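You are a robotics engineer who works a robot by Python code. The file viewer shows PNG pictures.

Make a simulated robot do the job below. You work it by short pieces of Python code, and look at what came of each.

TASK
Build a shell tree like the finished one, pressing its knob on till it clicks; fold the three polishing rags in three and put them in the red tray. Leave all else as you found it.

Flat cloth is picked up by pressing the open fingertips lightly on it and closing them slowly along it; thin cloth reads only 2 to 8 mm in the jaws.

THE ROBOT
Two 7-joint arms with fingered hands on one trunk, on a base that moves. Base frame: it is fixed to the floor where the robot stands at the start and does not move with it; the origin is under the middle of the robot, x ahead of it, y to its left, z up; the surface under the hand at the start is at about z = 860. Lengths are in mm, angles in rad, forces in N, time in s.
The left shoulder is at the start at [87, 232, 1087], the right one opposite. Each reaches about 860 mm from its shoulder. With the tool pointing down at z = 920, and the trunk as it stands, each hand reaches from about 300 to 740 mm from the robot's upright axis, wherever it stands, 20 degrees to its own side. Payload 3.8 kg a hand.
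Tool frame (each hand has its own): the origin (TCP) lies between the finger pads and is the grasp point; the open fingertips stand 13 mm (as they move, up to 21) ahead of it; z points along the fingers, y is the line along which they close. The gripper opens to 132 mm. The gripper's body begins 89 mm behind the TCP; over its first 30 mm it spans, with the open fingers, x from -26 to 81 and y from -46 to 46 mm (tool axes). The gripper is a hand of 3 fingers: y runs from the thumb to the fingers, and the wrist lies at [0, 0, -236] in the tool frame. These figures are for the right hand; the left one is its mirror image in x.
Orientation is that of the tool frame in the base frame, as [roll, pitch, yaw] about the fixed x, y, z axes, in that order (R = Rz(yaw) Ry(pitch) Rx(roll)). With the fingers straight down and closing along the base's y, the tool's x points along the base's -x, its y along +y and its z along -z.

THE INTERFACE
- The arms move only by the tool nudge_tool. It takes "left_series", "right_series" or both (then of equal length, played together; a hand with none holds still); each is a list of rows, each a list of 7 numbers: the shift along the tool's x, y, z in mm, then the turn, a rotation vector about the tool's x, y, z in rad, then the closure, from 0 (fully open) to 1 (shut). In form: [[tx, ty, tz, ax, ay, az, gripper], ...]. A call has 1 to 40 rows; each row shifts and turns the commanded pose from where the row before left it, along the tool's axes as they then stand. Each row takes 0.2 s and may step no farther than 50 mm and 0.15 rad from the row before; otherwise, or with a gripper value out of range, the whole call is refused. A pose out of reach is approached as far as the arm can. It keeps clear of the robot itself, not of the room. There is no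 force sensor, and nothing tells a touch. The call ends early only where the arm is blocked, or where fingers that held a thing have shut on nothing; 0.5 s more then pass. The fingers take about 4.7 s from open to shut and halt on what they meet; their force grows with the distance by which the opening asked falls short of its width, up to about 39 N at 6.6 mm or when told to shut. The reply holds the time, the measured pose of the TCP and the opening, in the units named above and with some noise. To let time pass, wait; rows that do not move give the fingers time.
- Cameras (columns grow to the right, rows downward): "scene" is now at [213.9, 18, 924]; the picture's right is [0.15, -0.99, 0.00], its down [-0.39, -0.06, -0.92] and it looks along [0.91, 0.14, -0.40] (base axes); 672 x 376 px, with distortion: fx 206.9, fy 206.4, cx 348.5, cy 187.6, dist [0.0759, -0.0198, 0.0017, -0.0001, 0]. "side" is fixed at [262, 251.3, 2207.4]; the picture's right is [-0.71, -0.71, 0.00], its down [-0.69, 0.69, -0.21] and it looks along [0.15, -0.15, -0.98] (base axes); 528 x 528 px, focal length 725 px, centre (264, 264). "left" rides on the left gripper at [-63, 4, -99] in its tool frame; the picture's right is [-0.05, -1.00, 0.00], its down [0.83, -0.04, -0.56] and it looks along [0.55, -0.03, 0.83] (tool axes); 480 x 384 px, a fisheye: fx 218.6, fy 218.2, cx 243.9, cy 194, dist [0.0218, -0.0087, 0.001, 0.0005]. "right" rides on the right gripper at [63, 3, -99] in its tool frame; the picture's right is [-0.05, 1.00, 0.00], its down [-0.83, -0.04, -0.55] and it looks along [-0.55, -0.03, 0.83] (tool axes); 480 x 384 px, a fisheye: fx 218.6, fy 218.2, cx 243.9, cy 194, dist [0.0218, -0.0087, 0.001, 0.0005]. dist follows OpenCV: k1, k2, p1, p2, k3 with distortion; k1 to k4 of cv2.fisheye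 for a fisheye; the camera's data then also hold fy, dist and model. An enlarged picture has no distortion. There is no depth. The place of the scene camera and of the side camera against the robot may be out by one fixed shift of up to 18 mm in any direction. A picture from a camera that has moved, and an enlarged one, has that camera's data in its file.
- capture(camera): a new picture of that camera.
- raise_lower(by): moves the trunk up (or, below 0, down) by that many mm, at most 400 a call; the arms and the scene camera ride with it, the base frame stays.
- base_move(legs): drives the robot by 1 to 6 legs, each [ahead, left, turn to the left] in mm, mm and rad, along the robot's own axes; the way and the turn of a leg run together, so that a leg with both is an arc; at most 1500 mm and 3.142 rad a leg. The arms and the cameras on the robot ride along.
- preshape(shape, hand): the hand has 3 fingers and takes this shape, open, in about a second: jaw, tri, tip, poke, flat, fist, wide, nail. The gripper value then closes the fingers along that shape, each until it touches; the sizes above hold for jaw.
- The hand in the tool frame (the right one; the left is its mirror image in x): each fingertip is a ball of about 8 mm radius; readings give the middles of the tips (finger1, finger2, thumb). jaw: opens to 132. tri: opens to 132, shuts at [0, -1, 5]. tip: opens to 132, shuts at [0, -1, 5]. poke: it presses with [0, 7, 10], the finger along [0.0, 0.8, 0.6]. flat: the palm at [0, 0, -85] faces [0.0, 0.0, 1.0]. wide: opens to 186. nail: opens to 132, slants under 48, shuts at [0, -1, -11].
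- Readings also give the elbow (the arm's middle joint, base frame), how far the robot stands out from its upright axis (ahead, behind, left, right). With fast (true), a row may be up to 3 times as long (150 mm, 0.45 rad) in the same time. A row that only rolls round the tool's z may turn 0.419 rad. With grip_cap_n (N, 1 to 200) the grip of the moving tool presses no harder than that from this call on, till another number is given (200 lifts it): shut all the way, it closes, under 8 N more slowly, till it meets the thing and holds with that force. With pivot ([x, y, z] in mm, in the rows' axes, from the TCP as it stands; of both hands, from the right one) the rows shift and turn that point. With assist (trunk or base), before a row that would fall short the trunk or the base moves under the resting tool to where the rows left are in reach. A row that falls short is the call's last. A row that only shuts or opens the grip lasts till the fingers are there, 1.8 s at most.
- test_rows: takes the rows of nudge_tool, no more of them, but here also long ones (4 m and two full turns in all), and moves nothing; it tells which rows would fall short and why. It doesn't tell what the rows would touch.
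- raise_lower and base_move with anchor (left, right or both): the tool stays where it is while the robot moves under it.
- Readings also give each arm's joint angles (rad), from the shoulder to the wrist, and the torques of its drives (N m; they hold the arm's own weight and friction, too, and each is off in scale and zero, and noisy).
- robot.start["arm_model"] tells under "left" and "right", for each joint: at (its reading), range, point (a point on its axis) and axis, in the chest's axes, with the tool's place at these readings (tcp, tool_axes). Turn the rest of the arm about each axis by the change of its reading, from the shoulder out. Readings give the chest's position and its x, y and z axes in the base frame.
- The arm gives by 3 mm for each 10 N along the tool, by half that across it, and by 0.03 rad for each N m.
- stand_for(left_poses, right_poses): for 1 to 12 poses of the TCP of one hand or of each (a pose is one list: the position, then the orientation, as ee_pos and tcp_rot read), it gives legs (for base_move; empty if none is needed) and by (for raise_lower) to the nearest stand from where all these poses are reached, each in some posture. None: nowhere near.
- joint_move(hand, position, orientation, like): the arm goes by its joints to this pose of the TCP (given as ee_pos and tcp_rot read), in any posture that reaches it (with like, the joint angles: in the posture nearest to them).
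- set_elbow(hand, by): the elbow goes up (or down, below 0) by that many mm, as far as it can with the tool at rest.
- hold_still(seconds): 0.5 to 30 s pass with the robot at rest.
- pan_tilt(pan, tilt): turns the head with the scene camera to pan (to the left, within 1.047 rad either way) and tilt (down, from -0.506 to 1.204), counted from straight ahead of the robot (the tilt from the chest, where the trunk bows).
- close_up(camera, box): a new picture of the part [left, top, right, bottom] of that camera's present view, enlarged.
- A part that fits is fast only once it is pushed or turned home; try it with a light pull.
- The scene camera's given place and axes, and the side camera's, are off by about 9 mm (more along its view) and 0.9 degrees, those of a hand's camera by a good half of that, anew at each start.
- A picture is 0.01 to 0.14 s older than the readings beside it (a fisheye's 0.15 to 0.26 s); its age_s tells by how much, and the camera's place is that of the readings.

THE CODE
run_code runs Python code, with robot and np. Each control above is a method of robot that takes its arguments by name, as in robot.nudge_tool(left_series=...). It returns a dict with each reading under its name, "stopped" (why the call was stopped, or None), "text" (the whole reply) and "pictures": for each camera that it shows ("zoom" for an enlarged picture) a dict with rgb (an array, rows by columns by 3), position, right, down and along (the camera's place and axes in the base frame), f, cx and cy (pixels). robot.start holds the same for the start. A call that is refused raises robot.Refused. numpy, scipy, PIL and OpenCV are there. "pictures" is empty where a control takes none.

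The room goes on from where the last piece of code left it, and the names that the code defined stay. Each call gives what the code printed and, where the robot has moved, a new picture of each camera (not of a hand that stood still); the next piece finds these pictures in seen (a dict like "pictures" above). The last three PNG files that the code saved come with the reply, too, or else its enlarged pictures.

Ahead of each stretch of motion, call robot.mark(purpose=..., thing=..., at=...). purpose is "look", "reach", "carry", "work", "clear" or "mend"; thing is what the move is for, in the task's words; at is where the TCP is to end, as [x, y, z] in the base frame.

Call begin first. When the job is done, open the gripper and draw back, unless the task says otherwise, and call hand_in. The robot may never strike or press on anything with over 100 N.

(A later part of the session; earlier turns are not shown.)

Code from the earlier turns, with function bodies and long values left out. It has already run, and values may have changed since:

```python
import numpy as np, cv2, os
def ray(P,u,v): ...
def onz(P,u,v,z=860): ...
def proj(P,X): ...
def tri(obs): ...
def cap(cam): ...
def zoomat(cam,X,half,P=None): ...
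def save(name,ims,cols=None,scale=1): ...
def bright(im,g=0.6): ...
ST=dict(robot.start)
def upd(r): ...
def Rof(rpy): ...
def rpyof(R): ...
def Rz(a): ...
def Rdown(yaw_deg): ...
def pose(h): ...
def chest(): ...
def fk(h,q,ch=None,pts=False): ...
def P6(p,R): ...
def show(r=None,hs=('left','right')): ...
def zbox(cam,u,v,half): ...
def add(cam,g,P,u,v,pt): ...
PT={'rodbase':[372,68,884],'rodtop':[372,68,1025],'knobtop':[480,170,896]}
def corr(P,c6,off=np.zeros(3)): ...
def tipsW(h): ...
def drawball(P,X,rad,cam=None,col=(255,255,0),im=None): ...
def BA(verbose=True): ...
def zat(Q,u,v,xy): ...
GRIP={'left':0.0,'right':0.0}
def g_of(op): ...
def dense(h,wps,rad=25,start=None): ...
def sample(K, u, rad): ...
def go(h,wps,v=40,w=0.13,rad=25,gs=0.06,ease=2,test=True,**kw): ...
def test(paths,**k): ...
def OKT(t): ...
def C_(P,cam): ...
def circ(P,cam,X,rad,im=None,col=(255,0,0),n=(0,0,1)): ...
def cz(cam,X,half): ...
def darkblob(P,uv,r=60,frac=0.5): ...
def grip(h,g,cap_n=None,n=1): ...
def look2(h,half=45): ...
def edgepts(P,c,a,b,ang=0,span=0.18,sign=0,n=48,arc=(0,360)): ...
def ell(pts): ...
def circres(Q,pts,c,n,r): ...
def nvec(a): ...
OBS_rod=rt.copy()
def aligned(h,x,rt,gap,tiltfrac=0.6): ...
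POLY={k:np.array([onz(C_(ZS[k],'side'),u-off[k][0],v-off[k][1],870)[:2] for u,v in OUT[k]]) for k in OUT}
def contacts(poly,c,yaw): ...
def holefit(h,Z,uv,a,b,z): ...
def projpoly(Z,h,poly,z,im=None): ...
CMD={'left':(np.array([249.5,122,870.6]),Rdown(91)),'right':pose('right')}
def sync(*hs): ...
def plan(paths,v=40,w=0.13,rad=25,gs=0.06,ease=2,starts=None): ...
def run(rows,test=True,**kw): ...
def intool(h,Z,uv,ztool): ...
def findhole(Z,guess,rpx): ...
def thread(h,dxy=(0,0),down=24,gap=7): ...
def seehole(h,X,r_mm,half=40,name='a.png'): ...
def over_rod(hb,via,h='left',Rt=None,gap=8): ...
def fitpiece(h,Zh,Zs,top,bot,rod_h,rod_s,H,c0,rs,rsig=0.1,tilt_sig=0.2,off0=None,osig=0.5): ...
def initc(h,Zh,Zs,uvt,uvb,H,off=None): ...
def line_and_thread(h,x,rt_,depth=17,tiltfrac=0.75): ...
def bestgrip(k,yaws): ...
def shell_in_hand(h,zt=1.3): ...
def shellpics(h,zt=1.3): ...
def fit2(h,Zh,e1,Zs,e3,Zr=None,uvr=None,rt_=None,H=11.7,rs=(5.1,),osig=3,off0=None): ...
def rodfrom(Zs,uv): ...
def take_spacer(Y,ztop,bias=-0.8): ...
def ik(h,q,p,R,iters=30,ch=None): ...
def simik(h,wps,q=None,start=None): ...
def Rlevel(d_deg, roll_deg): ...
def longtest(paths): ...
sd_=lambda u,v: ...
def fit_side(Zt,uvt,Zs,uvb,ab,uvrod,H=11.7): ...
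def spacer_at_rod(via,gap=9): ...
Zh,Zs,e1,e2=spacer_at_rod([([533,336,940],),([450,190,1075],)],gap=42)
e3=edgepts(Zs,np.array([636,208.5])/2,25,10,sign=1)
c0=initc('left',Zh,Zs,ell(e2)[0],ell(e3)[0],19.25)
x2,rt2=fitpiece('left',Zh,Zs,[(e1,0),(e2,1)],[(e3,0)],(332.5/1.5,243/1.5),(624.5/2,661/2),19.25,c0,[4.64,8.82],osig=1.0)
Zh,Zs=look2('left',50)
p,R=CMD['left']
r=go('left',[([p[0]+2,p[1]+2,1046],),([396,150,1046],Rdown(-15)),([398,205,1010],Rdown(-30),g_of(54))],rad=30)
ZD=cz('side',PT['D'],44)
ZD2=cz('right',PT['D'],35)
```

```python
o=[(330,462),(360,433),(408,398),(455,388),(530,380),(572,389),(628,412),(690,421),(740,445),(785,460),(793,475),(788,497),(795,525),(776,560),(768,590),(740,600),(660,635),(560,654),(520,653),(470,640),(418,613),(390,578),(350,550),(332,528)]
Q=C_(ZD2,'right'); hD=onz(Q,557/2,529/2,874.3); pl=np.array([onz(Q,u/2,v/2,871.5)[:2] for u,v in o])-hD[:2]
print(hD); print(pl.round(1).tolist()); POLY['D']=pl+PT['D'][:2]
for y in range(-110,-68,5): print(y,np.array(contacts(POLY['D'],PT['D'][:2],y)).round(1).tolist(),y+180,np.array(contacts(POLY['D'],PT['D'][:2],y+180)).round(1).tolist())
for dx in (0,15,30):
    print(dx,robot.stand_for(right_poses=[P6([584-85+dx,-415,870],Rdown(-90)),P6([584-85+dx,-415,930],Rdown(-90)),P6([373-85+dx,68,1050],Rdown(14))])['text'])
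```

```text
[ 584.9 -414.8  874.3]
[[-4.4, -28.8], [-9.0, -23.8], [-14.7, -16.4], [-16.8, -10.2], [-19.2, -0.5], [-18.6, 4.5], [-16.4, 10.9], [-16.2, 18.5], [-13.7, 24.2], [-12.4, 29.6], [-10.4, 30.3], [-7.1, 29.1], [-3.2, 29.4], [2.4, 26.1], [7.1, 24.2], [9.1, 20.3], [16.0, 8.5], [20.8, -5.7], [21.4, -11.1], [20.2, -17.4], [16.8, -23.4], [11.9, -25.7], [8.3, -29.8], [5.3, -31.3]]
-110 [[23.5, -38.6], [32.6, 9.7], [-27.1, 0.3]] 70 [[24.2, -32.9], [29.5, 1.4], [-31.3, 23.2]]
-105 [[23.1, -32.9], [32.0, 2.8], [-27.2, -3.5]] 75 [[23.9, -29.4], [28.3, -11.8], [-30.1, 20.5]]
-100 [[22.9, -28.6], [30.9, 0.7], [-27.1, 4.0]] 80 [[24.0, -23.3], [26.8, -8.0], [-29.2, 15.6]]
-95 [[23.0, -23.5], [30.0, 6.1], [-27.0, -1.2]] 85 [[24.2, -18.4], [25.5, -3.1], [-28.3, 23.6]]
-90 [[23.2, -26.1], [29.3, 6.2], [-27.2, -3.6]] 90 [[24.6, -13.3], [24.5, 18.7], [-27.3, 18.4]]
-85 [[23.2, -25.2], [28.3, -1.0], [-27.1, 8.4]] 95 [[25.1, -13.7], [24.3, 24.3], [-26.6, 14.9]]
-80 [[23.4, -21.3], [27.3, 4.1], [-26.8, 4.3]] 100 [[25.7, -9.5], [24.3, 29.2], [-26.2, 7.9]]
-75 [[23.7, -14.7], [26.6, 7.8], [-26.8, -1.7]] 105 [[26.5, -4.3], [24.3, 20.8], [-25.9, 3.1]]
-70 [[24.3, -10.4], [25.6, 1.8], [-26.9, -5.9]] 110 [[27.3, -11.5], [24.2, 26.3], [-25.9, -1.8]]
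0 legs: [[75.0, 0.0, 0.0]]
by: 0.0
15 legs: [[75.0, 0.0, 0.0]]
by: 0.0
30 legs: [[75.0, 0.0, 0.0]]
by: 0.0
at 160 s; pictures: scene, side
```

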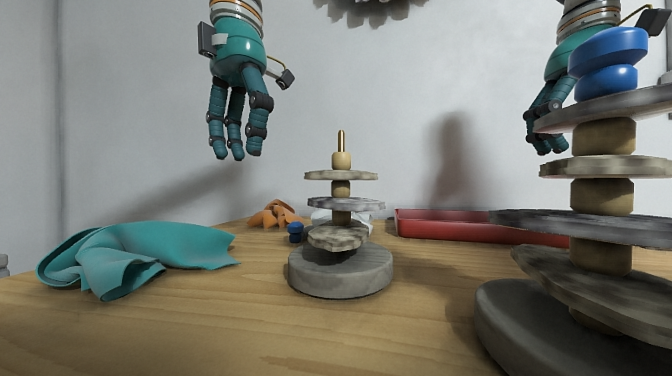

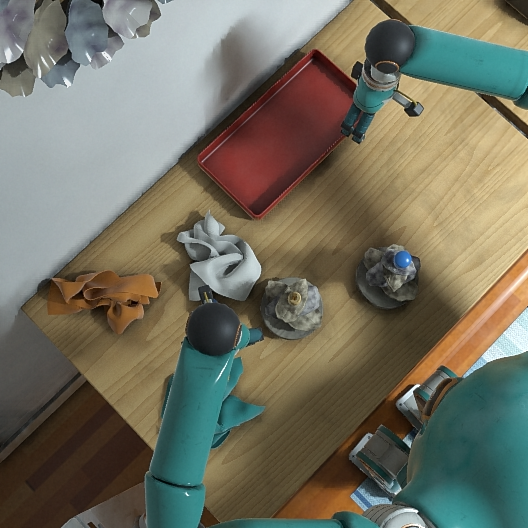

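```python
cp,cR=chest()
for fw in (0,40,60,85):
    for z in (872,930):
        q,e=ik('right',ST['right_joint angles'],np.array([584,-415,z]),Rdown(-70),iters=80,ch=(cp+[fw,0,0],cR))
        print(fw,z,np.round(q,2).tolist(),round(e,4),robot.stand_for(right_poses=[P6([584-fw,-415,z],Rdown(-70))])['text'].replace('\n',' '))
longtest({'right':[([560,-400,960],Rdown(-60)),([584,-415,920],Rdown(-70)),([584,-415,872],)]})
longtest({'right':[([540,-400,960],Rdown(-60)),([544,-415,920],Rdown(-70)),([544,-415,872],)]})
```

```text
0 872 [2.02, 1.03, -1.67, 0.62, 1.92, -1.51, -0.35] 0.0001 legs: [[75.0, -150.0, 0.0]] by: 0.0
0 930 [2.12, 1.01, -1.67, 0.52, 1.91, -1.62, -0.39] 0.0 legs: [[75.0, -150.0, 0.0]] by: 0.0
40 872 [2.04, 1.24, -1.68, 1.01, 1.9, -1.44, -0.17] 0.0 legs: [[75.0, 0.0, 0.0]] by: 0.0
40 930 [2.15, 1.24, -1.68, 0.97, 1.9, -1.56, -0.19] 0.0 legs: [[75.0, -75.0, 0.0]] by: 0.0
60 872 [2.05, 1.32, -1.69, 1.16, 1.89, -1.42, -0.11] 0.0 legs: [[75.0, 0.0, 0.0]] by: 0.0
60 930 [2.16, 1.32, -1.68, 1.11, 1.89, -1.54, -0.13] 0.0 legs: [[75.0, 0.0, 0.0]] by: 0.0
85 872 [2.06, 1.41, -1.7, 1.31, 1.87, -1.4, -0.05] 0.0 legs: [[75.0, 0.0, 0.0]] by: 0.0
85 930 [2.17, 1.42, -1.69, 1.27, 1.89, -1.53, -0.07] 0.0 legs: [[75.0, 0.0, 0.0]] by: 0.0
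every row is in reach
right fingertips at the last pose, as now bent (base frame): [[616.0, -391.0, 867.0], [626.0, -413.0, 867.0], [545.0, -429.0, 867.0]]
every row is in reach
right fingertips at the last pose, as now bent (base frame): [[576.0, -390.0, 867.0], [586.0, -413.0, 867.0], [505.0, -429.0, 867.0]]
at 160 s; pictures: scene, side
```

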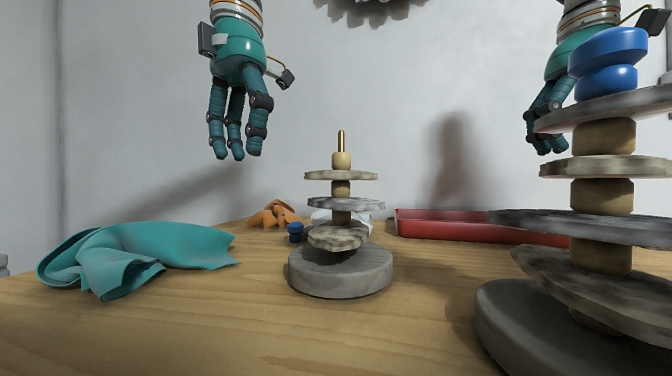

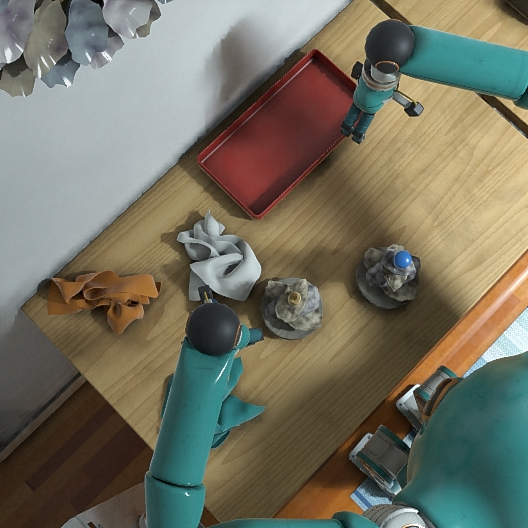

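```python
robot.mark(purpose='reach', thing='smallest shell', at=[585,-414,868])
r=upd(robot.preshape(shape='nail',hand='right')); show(r,['right']); GRIP['right']=0.0
r=go('right',[([560,-380,975],Rdown(-55),g_of(70)),([584,-414,915],Rdown(-73),g_of(48))],gs=0.042); show(r,['right'])
YD,Z,uv=seehole('right',PT['D'],5.1,name='c.png')
Z=cz('right',PT['D']+[0,0,15],80)
im=projpoly(Z,'right',POLY['D']+(YD-PT['D'])[:2],871.5,circ(Z,'right',YD,5))
for X in tipsW('right'): im=drawball(Z,X,8,'right',im=im)
Zt=cz('side',PT['D']+[0,0,20],44)
save('a.png',[im],scale=2); save('b.png',[Zt],scale=1.5)
```

```text
stopped: None t 161.3
right [ 509.8 -249.9 1020. ] yaw 10.1 tilt 0.1 open 126.8 tips [[12.0, 73.1, 6.3], [-12.0, 72.9, 6.3], [0.6, -73.1, 4.6]] q [2.323, 1.148, -1.543, 1.265, 1.915, -1.716, -1.127] elbow [255.0, -398.0, 1202.9]
base [-88.4, 0.3, 0.001] chest [-43.1, 0.1, 1071.7]
stopped: None t 165.4
right [ 583.8 -413.8  915.2] yaw -73.0 tilt 0.2 open 48.3 tips [[12.1, 30.9, -10.5], [-11.5, 30.9, -11.5], [0.0, -33.4, -9.2]] q [2.073, 1.016, -1.621, 0.553, 1.874, -1.606, -0.321] elbow [288.1, -378.1, 1133.0]
base [-88.4, 0.3, 0.001] chest [-43.0, -0.1, 1072.6]
hole seen at [ 584.5 -412.3  874. ] radius 5.15  height by size 875.4
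at 165 s; pictures: scene, right, side, c.png, a.png, b.png
```

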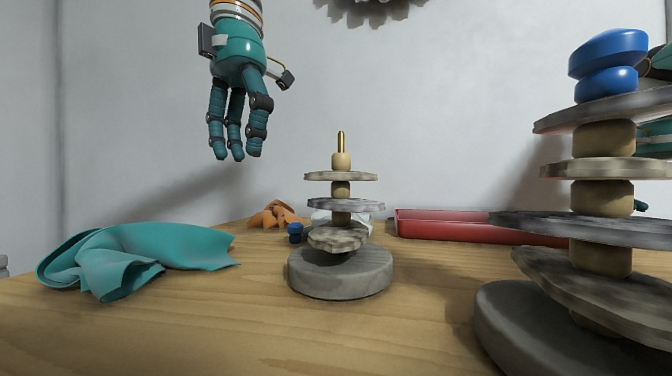

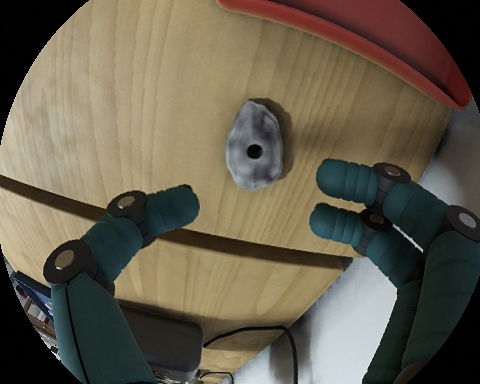

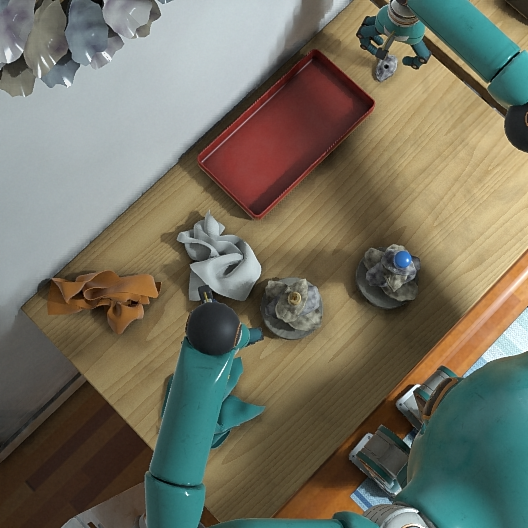

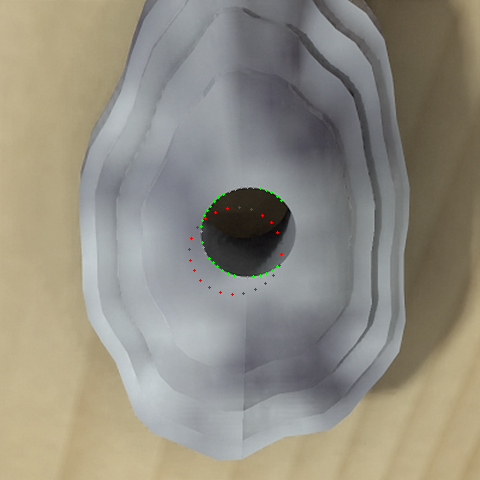

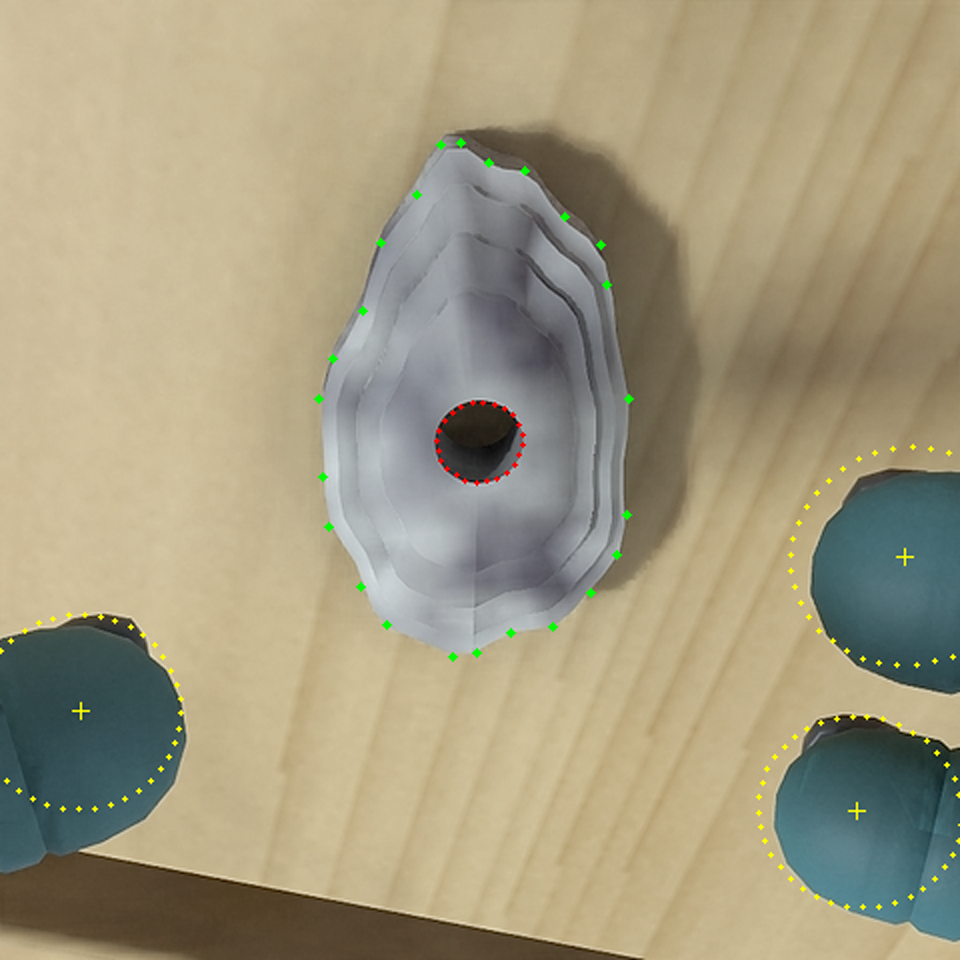

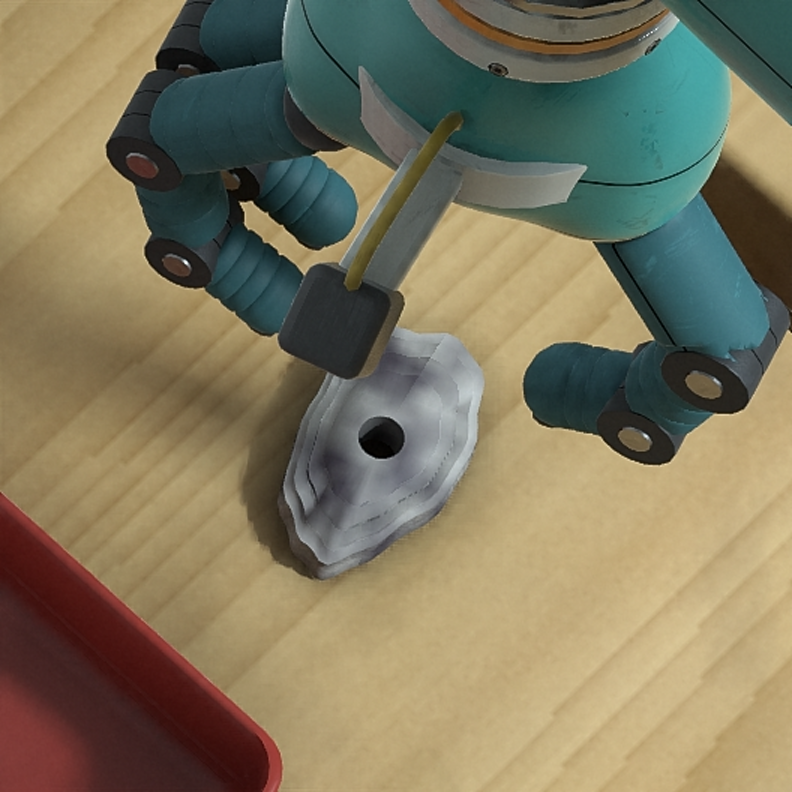

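```python
t=np.array([584.6,-412.0,862.0])
r=go('right',[(t+[0,0,24],Rdown(-71)),(t+[0,0,7],),(t,)],v=[16,10,3]); show(r,['right'])
Z=cz('right',PT['D']+[0,0,0],80); save('a.png',[bright(Z)],scale=1.5)
```

```text
stopped: None t 167.4
right [ 584.9 -412.1  862.1] yaw -70.9 tilt 0.1 open 48.3 tips [[12.6, 31.6, -10.8], [-11.6, 32.5, -11.5], [-0.5, -32.9, -12.2]] q [2.011, 1.021, -1.682, 0.614, 1.932, -1.491, -0.33] elbow [287.8, -385.1, 1112.0]
base [-88.4, 0.3, 0.001] chest [-43.1, 0.1, 1071.5]
at 167 s; pictures: scene, right, side, a.png
```

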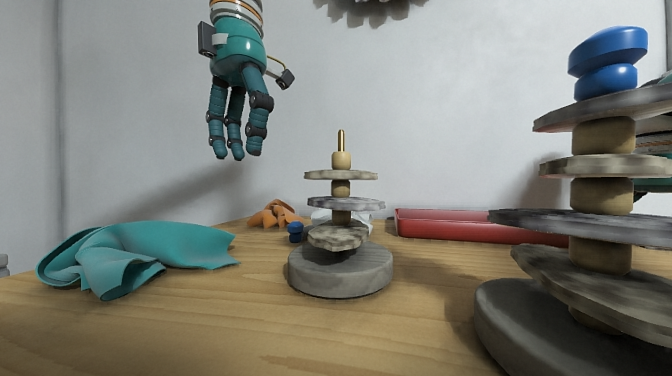

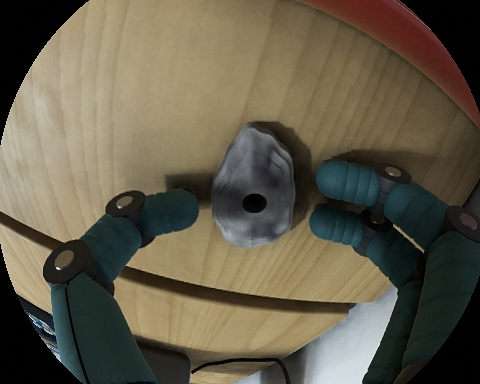

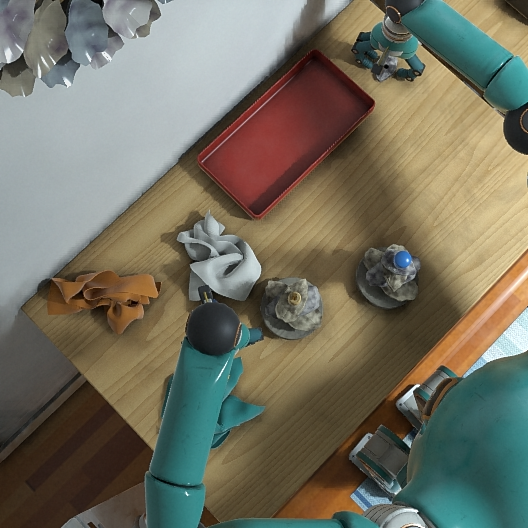

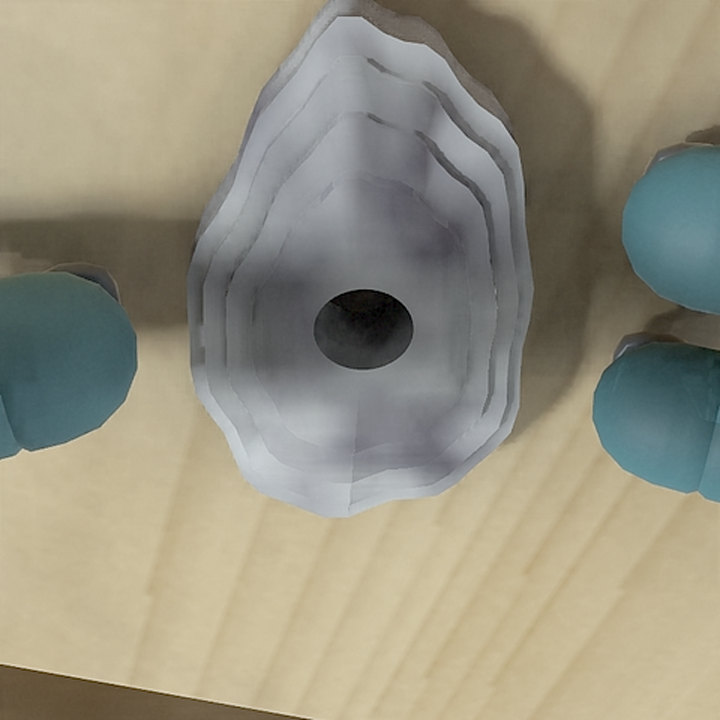

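```python
p,R=CMD['right']; t=p-R[:,1]*1.5+[0,0,-3]
r=go('right',[(t,)],v=3); show(r,['right'])
r=grip('right',1.0,5); show(r,['right'])
zc=pose('right')[0][2]
robot.mark(purpose='carry', thing='smallest shell onto the rod', at=[374,69,1003])
r=go('right',[(t+[0,0,24],)],v=8); show(r,['right'])
Z=cz('right',pose('right')[0]+[0,0,10],80); Zt=cz('side',pose('right')[0],44)
save('a.png',[bright(Z),bright(Zt)],scale=1.5)
```

```text
stopped: None t 168.1
right [ 583.2 -412.3  859.5] yaw -70.9 tilt 0.1 open 48.3 tips [[12.6, 31.6, -10.8], [-11.6, 32.5, -11.5], [-0.5, -32.9, -12.2]] q [2.007, 1.031, -1.681, 0.639, 1.93, -1.484, -0.319] elbow [286.0, -387.9, 1112.9]
base [-88.4, 0.3, 0.001] chest [-43.1, 0.0, 1071.5]
stopped: None t 169.6
right [ 583.4 -413.2  859.7] yaw -70.9 tilt 0.1 open 30.3 tips [[11.3, 21.7, -11.2], [-12.6, 22.5, -10.3], [0.7, -26.3, -11.7]] q [2.005, 1.028, -1.681, 0.63, 1.93, -1.485, -0.325] elbow [286.9, -388.1, 1111.9]
base [-88.4, 0.3, 0.001] chest [-43.2, 0.1, 1071.6]
stopped: None t 170.9
right [ 583.3 -413.1  883.1] yaw -70.9 tilt 0.1 open 28.9 tips [[11.7, 20.9, -10.9], [-11.5, 22.1, -11.2], [0.7, -26.3, -11.7]] q [2.042, 1.033, -1.669, 0.618, 1.916, -1.531, -0.328] elbow [286.0, -386.2, 1121.9]
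base [-88.4, 0.3, 0.001] chest [-43.1, 0.0, 1071.5]
at 171 s; pictures: scene, right, side, a.png
```

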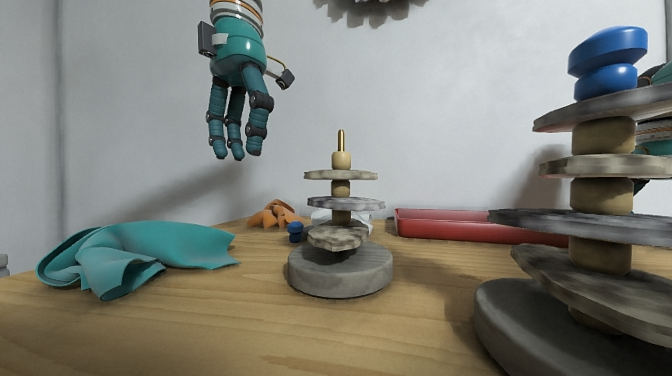

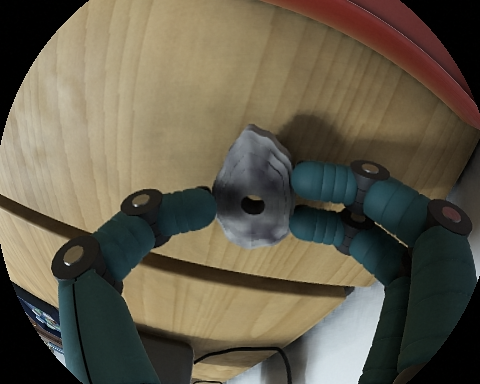

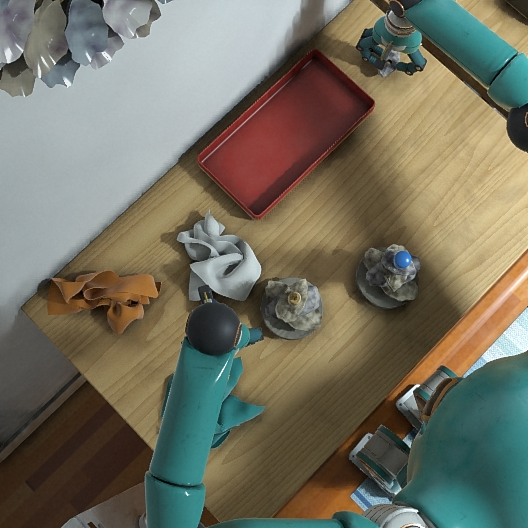

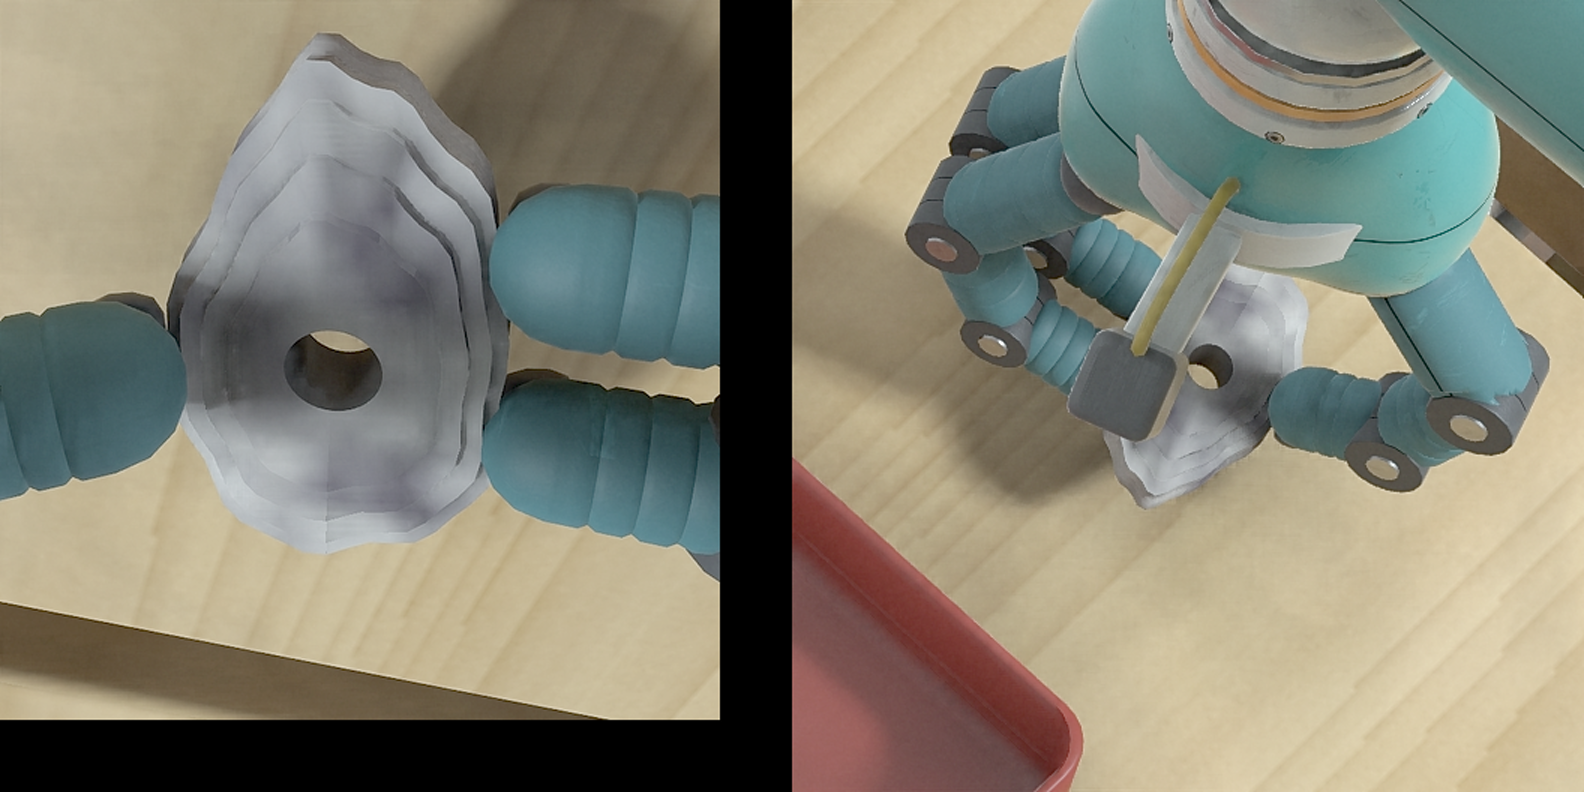

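```python
r=go('right',[([570,-400,950],Rdown(-68)),([480,-150,1036],Rdown(-15)),([428,38,1040],Rdown(14))],v=30,w=0.11,rad=50,ease=3); show(r,['right'])
ht,ratio=shell_in_hand('right',-13.5)
RT_=OBS_rod-np.array([-0.5,-2.5,-4])
Zr=cz('right',RT_,30); Zh,e1,Zs=shellpics('right',-13.5); Zrs=cz('scene',OBS_rod,56)
save('a.png',[circ(Zr,'right',RT_,2.4)],scale=2); save('b.png',[bright(Zs),circ(Zrs,'scene',OBS_rod,2.4)],1,scale=1.5)
```

```text
stopped: None t 175.8
right [ 427.7   38.3 1039. ] yaw 13.9 tilt 0.2 open 28.9 tips [[11.7, 20.9, -10.9], [-11.5, 22.1, -11.2], [0.7, -26.3, -11.7]] q [2.459, 0.6, -1.435, 1.241, 2.004, -1.696, -0.621] elbow [294.0, -224.2, 1227.2]
base [-88.4, 0.3, 0.001] chest [-43.1, 0.1, 1071.5]
hole top in tool [  0.3  -3.2 -13.5] (array([182.8, 232. ]), 65.06857299804688, 82.00593566894531, 103.27039337158203) expected a 82.18385887562633
at 176 s; pictures: scene, right, side, c.png, a.png, b.png
```

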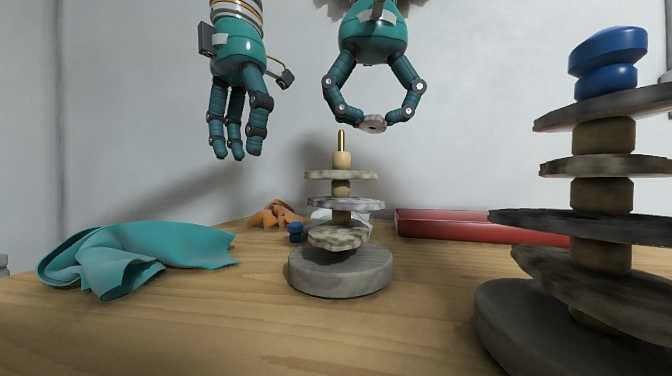

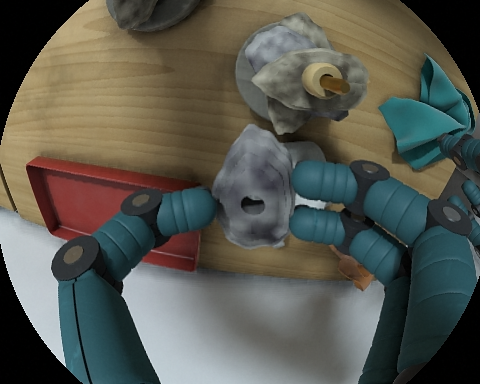

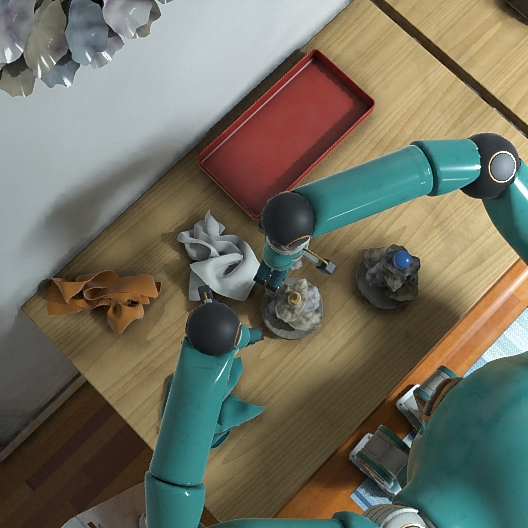

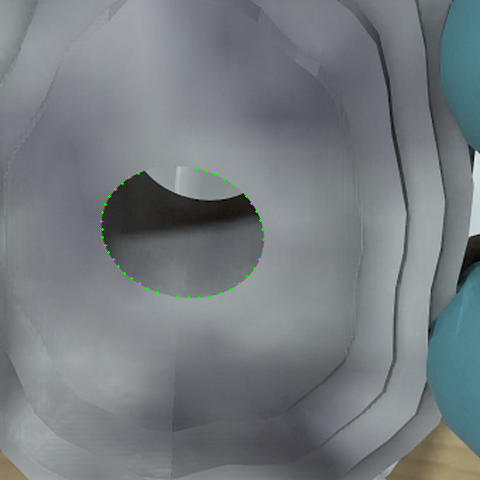

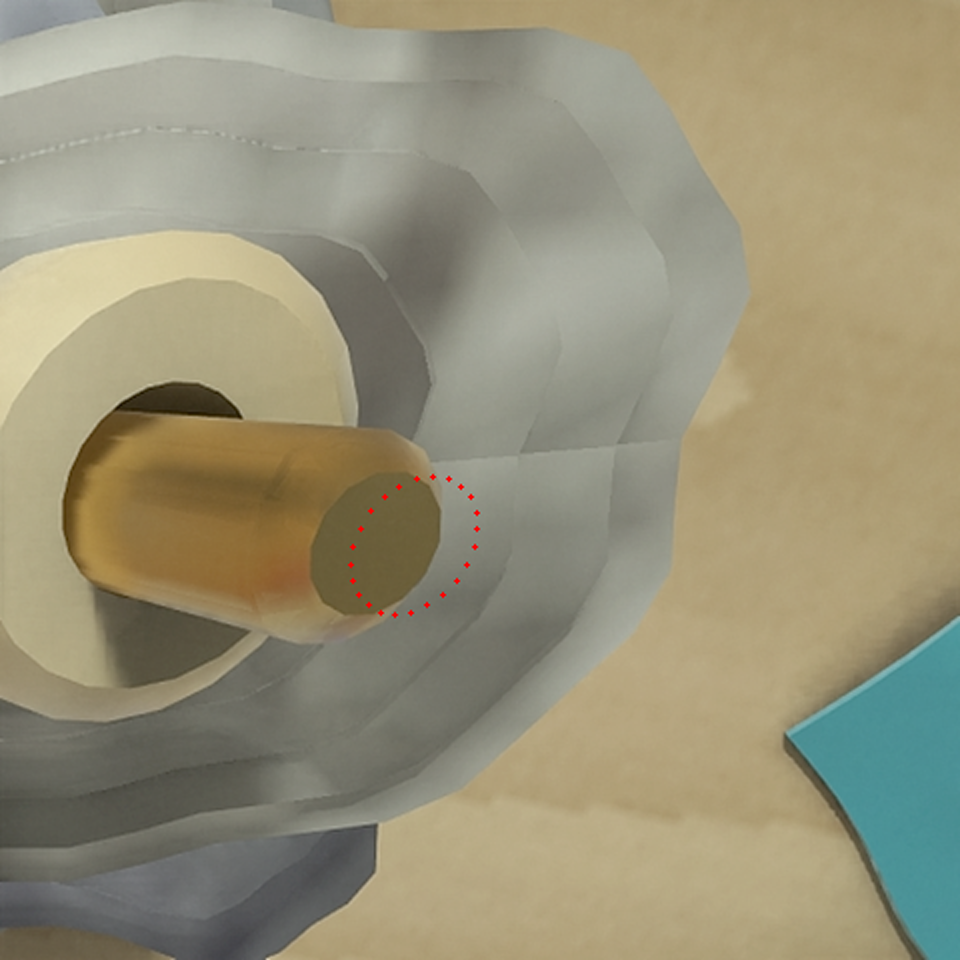

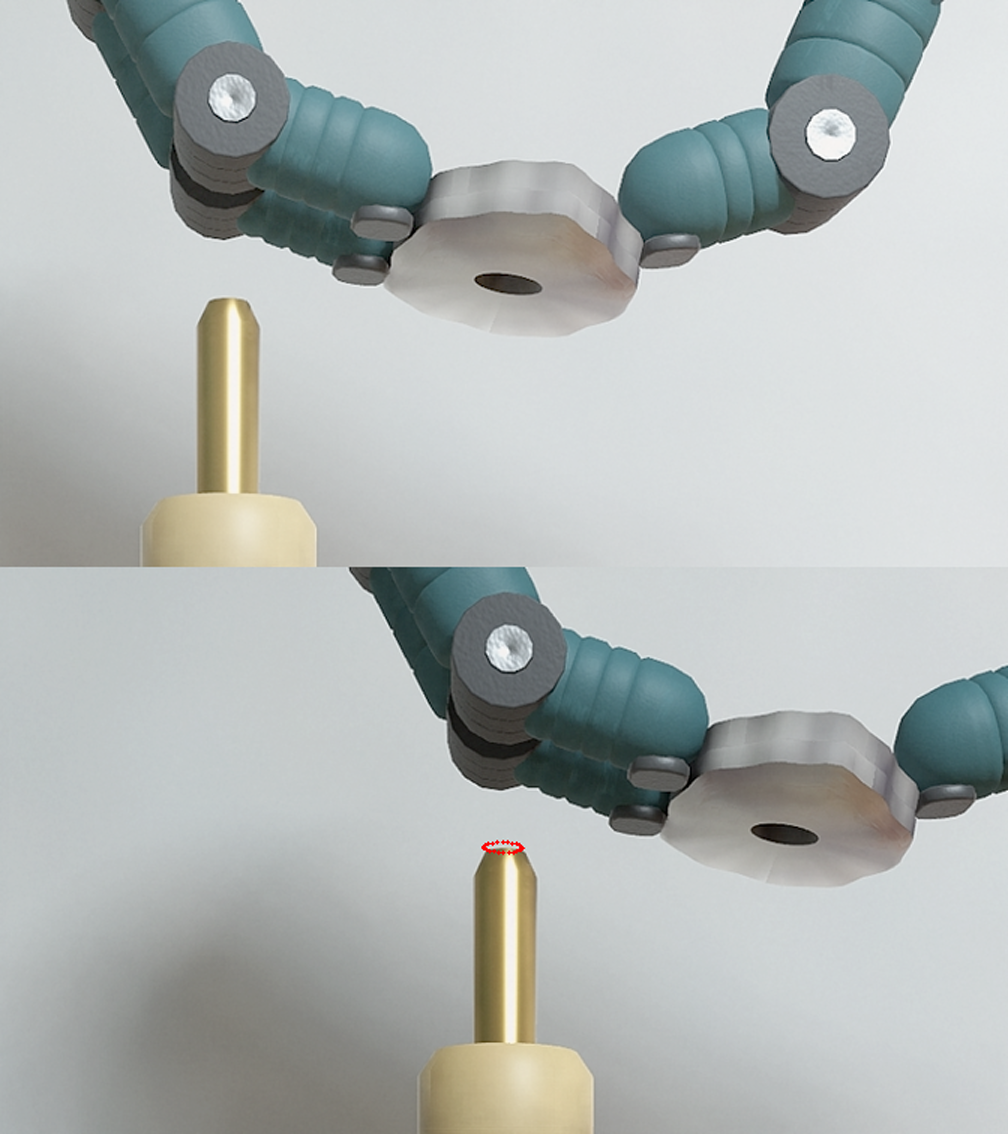

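```python
er=edgepts(Zr,np.array([376,543])/2,29,39,ang=33,span=.15); print(ell(er),ell(e1))
rt3=rodfrom(Zrs,(506/1.5,(849-567)/1.5)); print(rt3)
e3=edgepts(Zs,np.array([508,284])/1.5,23,7,ang=6,sign=1); print(ell(e3))
x3=fit2('right',Zh,e1,Zs,e3,Zr,ell(er)[0],rt3,off0=[-0.5,-2.5,-4],osig=2,rs=(5.07,))
```

```text
(array([187.7, 271.9]), 28.856128692626953, 39.202842712402344, 35.1883659362793) (array([238.2, 239.2]), 65.77436828613281, 82.47941589355469, 103.36487579345703)
[ 373.4   65.4 1023.8]
(array([338.8, 189.4]), 6.6708455085754395, 22.806913375854492, 98.48068237304688)
triangulated [ 426.8   34.2 1037.8] [0.8, 0.8]
bottom centre [427.09, 35.02, 1037.96] axis tilt deg (x,y) [ 2.4 -9. ] hand off [-0.6 -1.9 -3.3] H 11.72 radii [5.07] cost 1.9
rod - piece [-53.71, 30.42, -14.15]
at 176 s; pictures: none, as the robot has not moved
```

```python
p,R=aligned('right',x3,rt3,6,0.9); pr=CMD['right'][0]
paths={'right':[(p+[12,-6,7],R),(p,)],'left':[([470,178,965],Rdown(-30)),([478,172,950],)]}
r=run(plan(paths,v=[25,8],w=0.06)); show(r)
Zh,e1,Zs=shellpics('right',-13.5)
save('a.png',[circ(Zs,'scene',rt3,2.4)],scale=2); print(CMD['right'][0],ell(e1))
```

```text
stopped: None t 177.7
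left [476.9 171.7 949.5] yaw -30.2 tilt 0.4 open 52.4 tips [[-11.6, 34.5, 4.4], [12.1, 34.0, 4.1], [0.3, -35.0, 3.3]] q [2.142, 1.086, -1.381, 1.531, -1.332, 1.641, -1.169] elbow [276.1, 390.1, 1159.9]
right [ 373.1   68.  1030.3] yaw 13.9 tilt 8.5 open 28.9 tips [[11.7, 20.9, -10.9], [-11.5, 22.1, -11.2], [0.7, -26.3, -11.7]] q [2.541, 0.492, -1.478, 1.335, 2.025, -1.726, -0.443] elbow [282.1, -184.9, 1243.0]
base [-88.4, 0.3, 0.001] chest [-43.1, 0.1, 1071.5]
[ 374.1   68.4 1030.7] (array([238.6, 232.6]), 65.23963928222656, 82.59095001220703, 103.2836685180664)
at 178 s; pictures: scene, right, left, side, a.png
```

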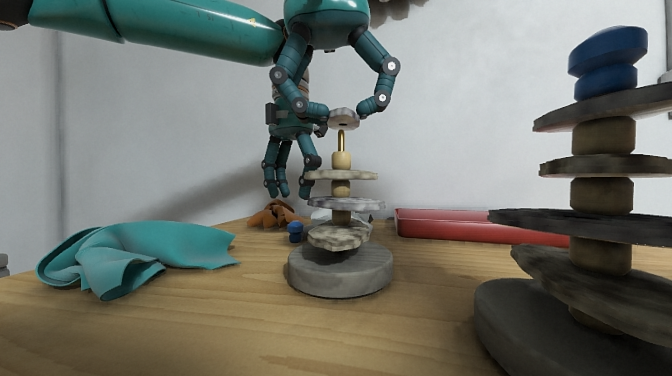

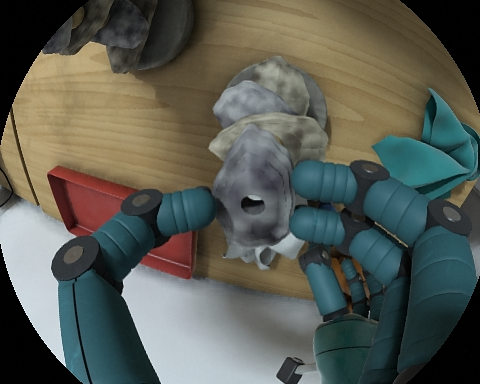

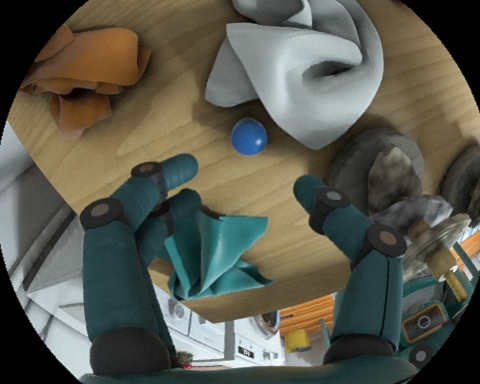

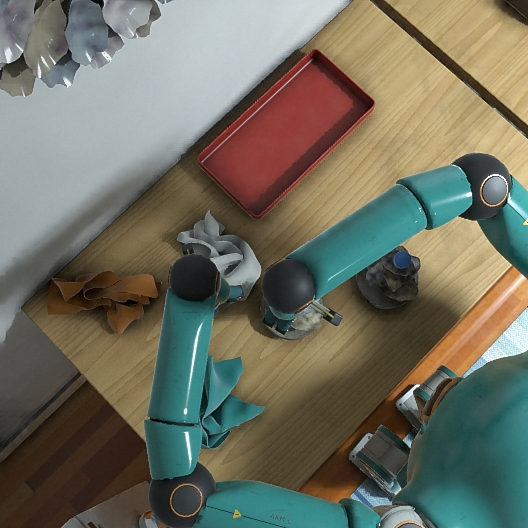

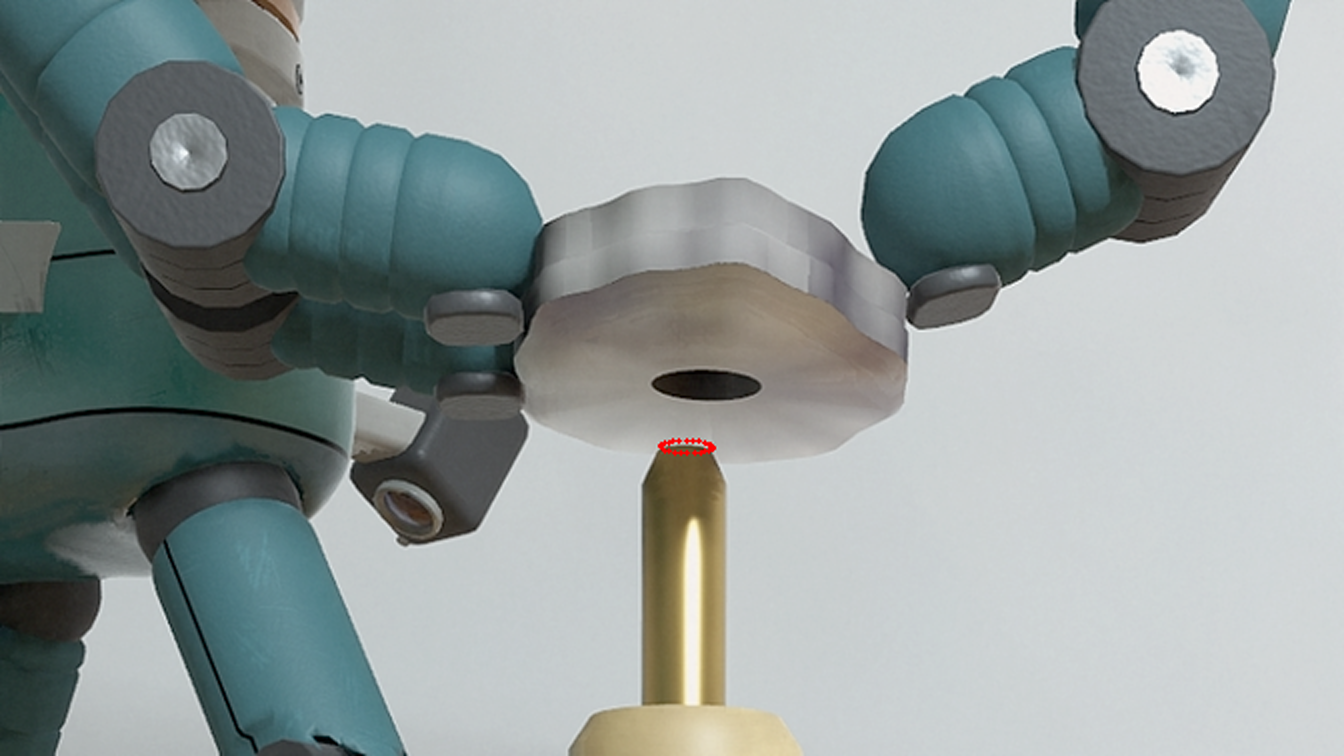

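```python
e3=edgepts(Zs,np.array([706.5,385])/2,27.3,7.5,ang=2,sign=1); rt3=rodfrom(Zs,(684.5/2,448/2))
x5=fit2('right',Zh,e1,Zs,e3,rt_=rt3,off0=x3[5:8],osig=0.7,rs=(5.07,))
d=rt3-x5[:3]; assert np.abs(d[:2]).max()<3.5
p,R=CMD['right']; q=p+[d[0]*0.8,d[1],0]
r=go('right',[(q+[0,0,-2],),(q+[0,0,d[2]-2],),(q+[0,0,d[2]-14],)],v=[3,4,6],rad=0.5); show(r,['right'])
Zs=cz('scene',OBS_rod+[0,0,-5],56); save('a.png',[bright(Zs)],scale=1.5); print(d)
```

```text
triangulated [ 372.5   64.2 1029. ] [0.8, 0.8]
bottom centre [372.83, 63.37, 1029.12] axis tilt deg (x,y) [ 0.2 -0.7] hand off [-0.1 -3.6 -3.2] H 11.68 radii [5.07] cost 3.8
rod - piece [0.56, 2.21, -5.47]
   right measured - commanded [-0.9 -0.  -1.2] ang 0.003
stopped: None t 179.4
right [ 373.6   70.6 1010. ] yaw 13.9 tilt 8.5 open 28.9 tips [[11.7, 20.9, -10.9], [-11.5, 22.1, -11.2], [0.7, -26.3, -11.7]] q [2.51, 0.483, -1.485, 1.36, 2.0, -1.696, -0.424] elbow [286.8, -184.2, 1232.9]
base [-88.4, 0.3, 0.001] chest [-43.1, 0.1, 1071.5]
[ 0.6  2.2 -5.5]
at 179 s; pictures: scene, right, side, a.png
```

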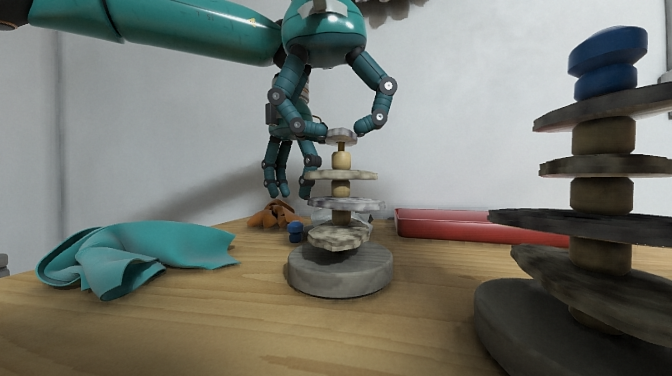

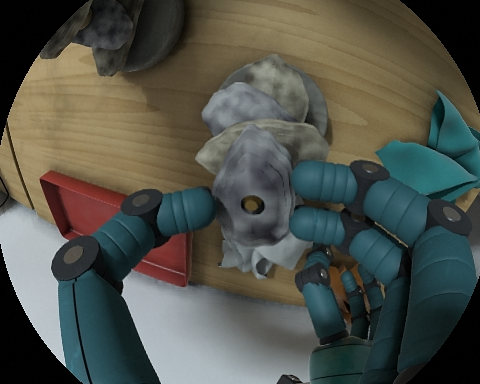

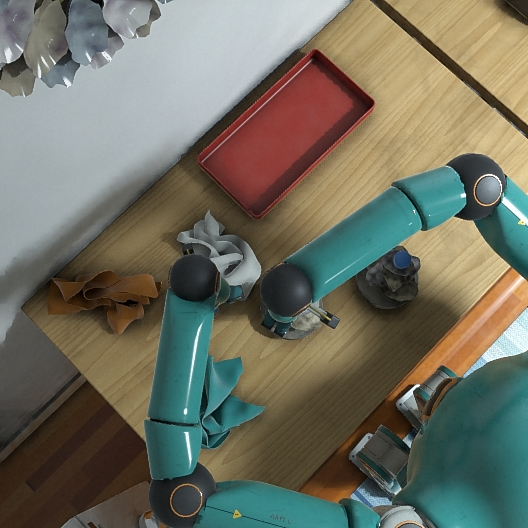

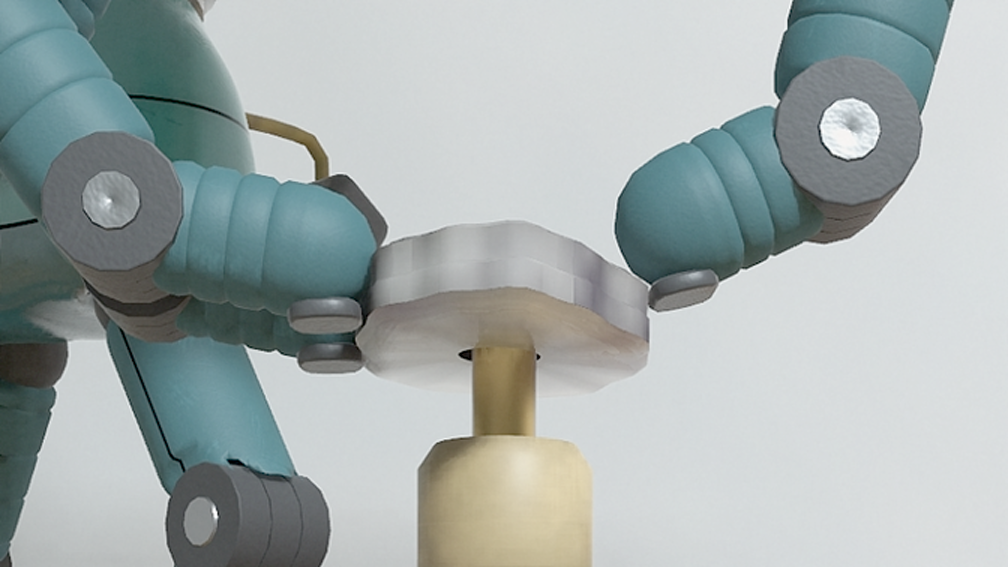

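```python
p,R=CMD['right']
r=go('right',[(p+[0,0,-9],)],v=5)
robot.mark(purpose='clear', thing='smallest shell on the rod', at=[450,-190,1040])
r=grip('right',g_of(48))
p,R=CMD['right']
r=go('right',[(p+[0,0,48],),([420,-20,1062],Rdown(10)),([455,-200,1040],Rdown(0))],rad=25); show(r)
Zk=cz('left',PT['knobtop'],45); Zs=cz('scene',[373,66,985],130)
save('a.png',[circ(Zk,'left',PT['knobtop']+[0,0,-5],14)],scale=1.5); save('b.png',[bright(Zs)],scale=1.5)
```

```text
right measured - commanded [-0.8 -0.1 -1.3] ang 0.004
stopped: None t 184.3
left [476.9 171.8 949.9] yaw -30.2 tilt 0.4 open 52.4 tips [[-11.6, 34.5, 4.4], [12.1, 34.0, 4.1], [0.3, -35.0, 3.3]] q [2.14, 1.086, -1.382, 1.531, -1.332, 1.637, -1.169] elbow [275.8, 390.0, 1161.0]
right [ 454.  -200.4 1039.6] yaw 0.1 tilt 0.2 open 49.0 tips [[11.6, 31.4, -11.2], [-12.7, 32.2, -9.8], [0.2, -33.7, -12.0]] q [2.375, 1.187, -1.491, 1.52, 1.97, -1.726, -0.71] elbow [243.0, -405.1, 1217.0]
base [-88.4, 0.3, 0.001] chest [-43.2, 0.1, 1072.2]
at 184 s; pictures: scene, right, side, a.png, b.png
```

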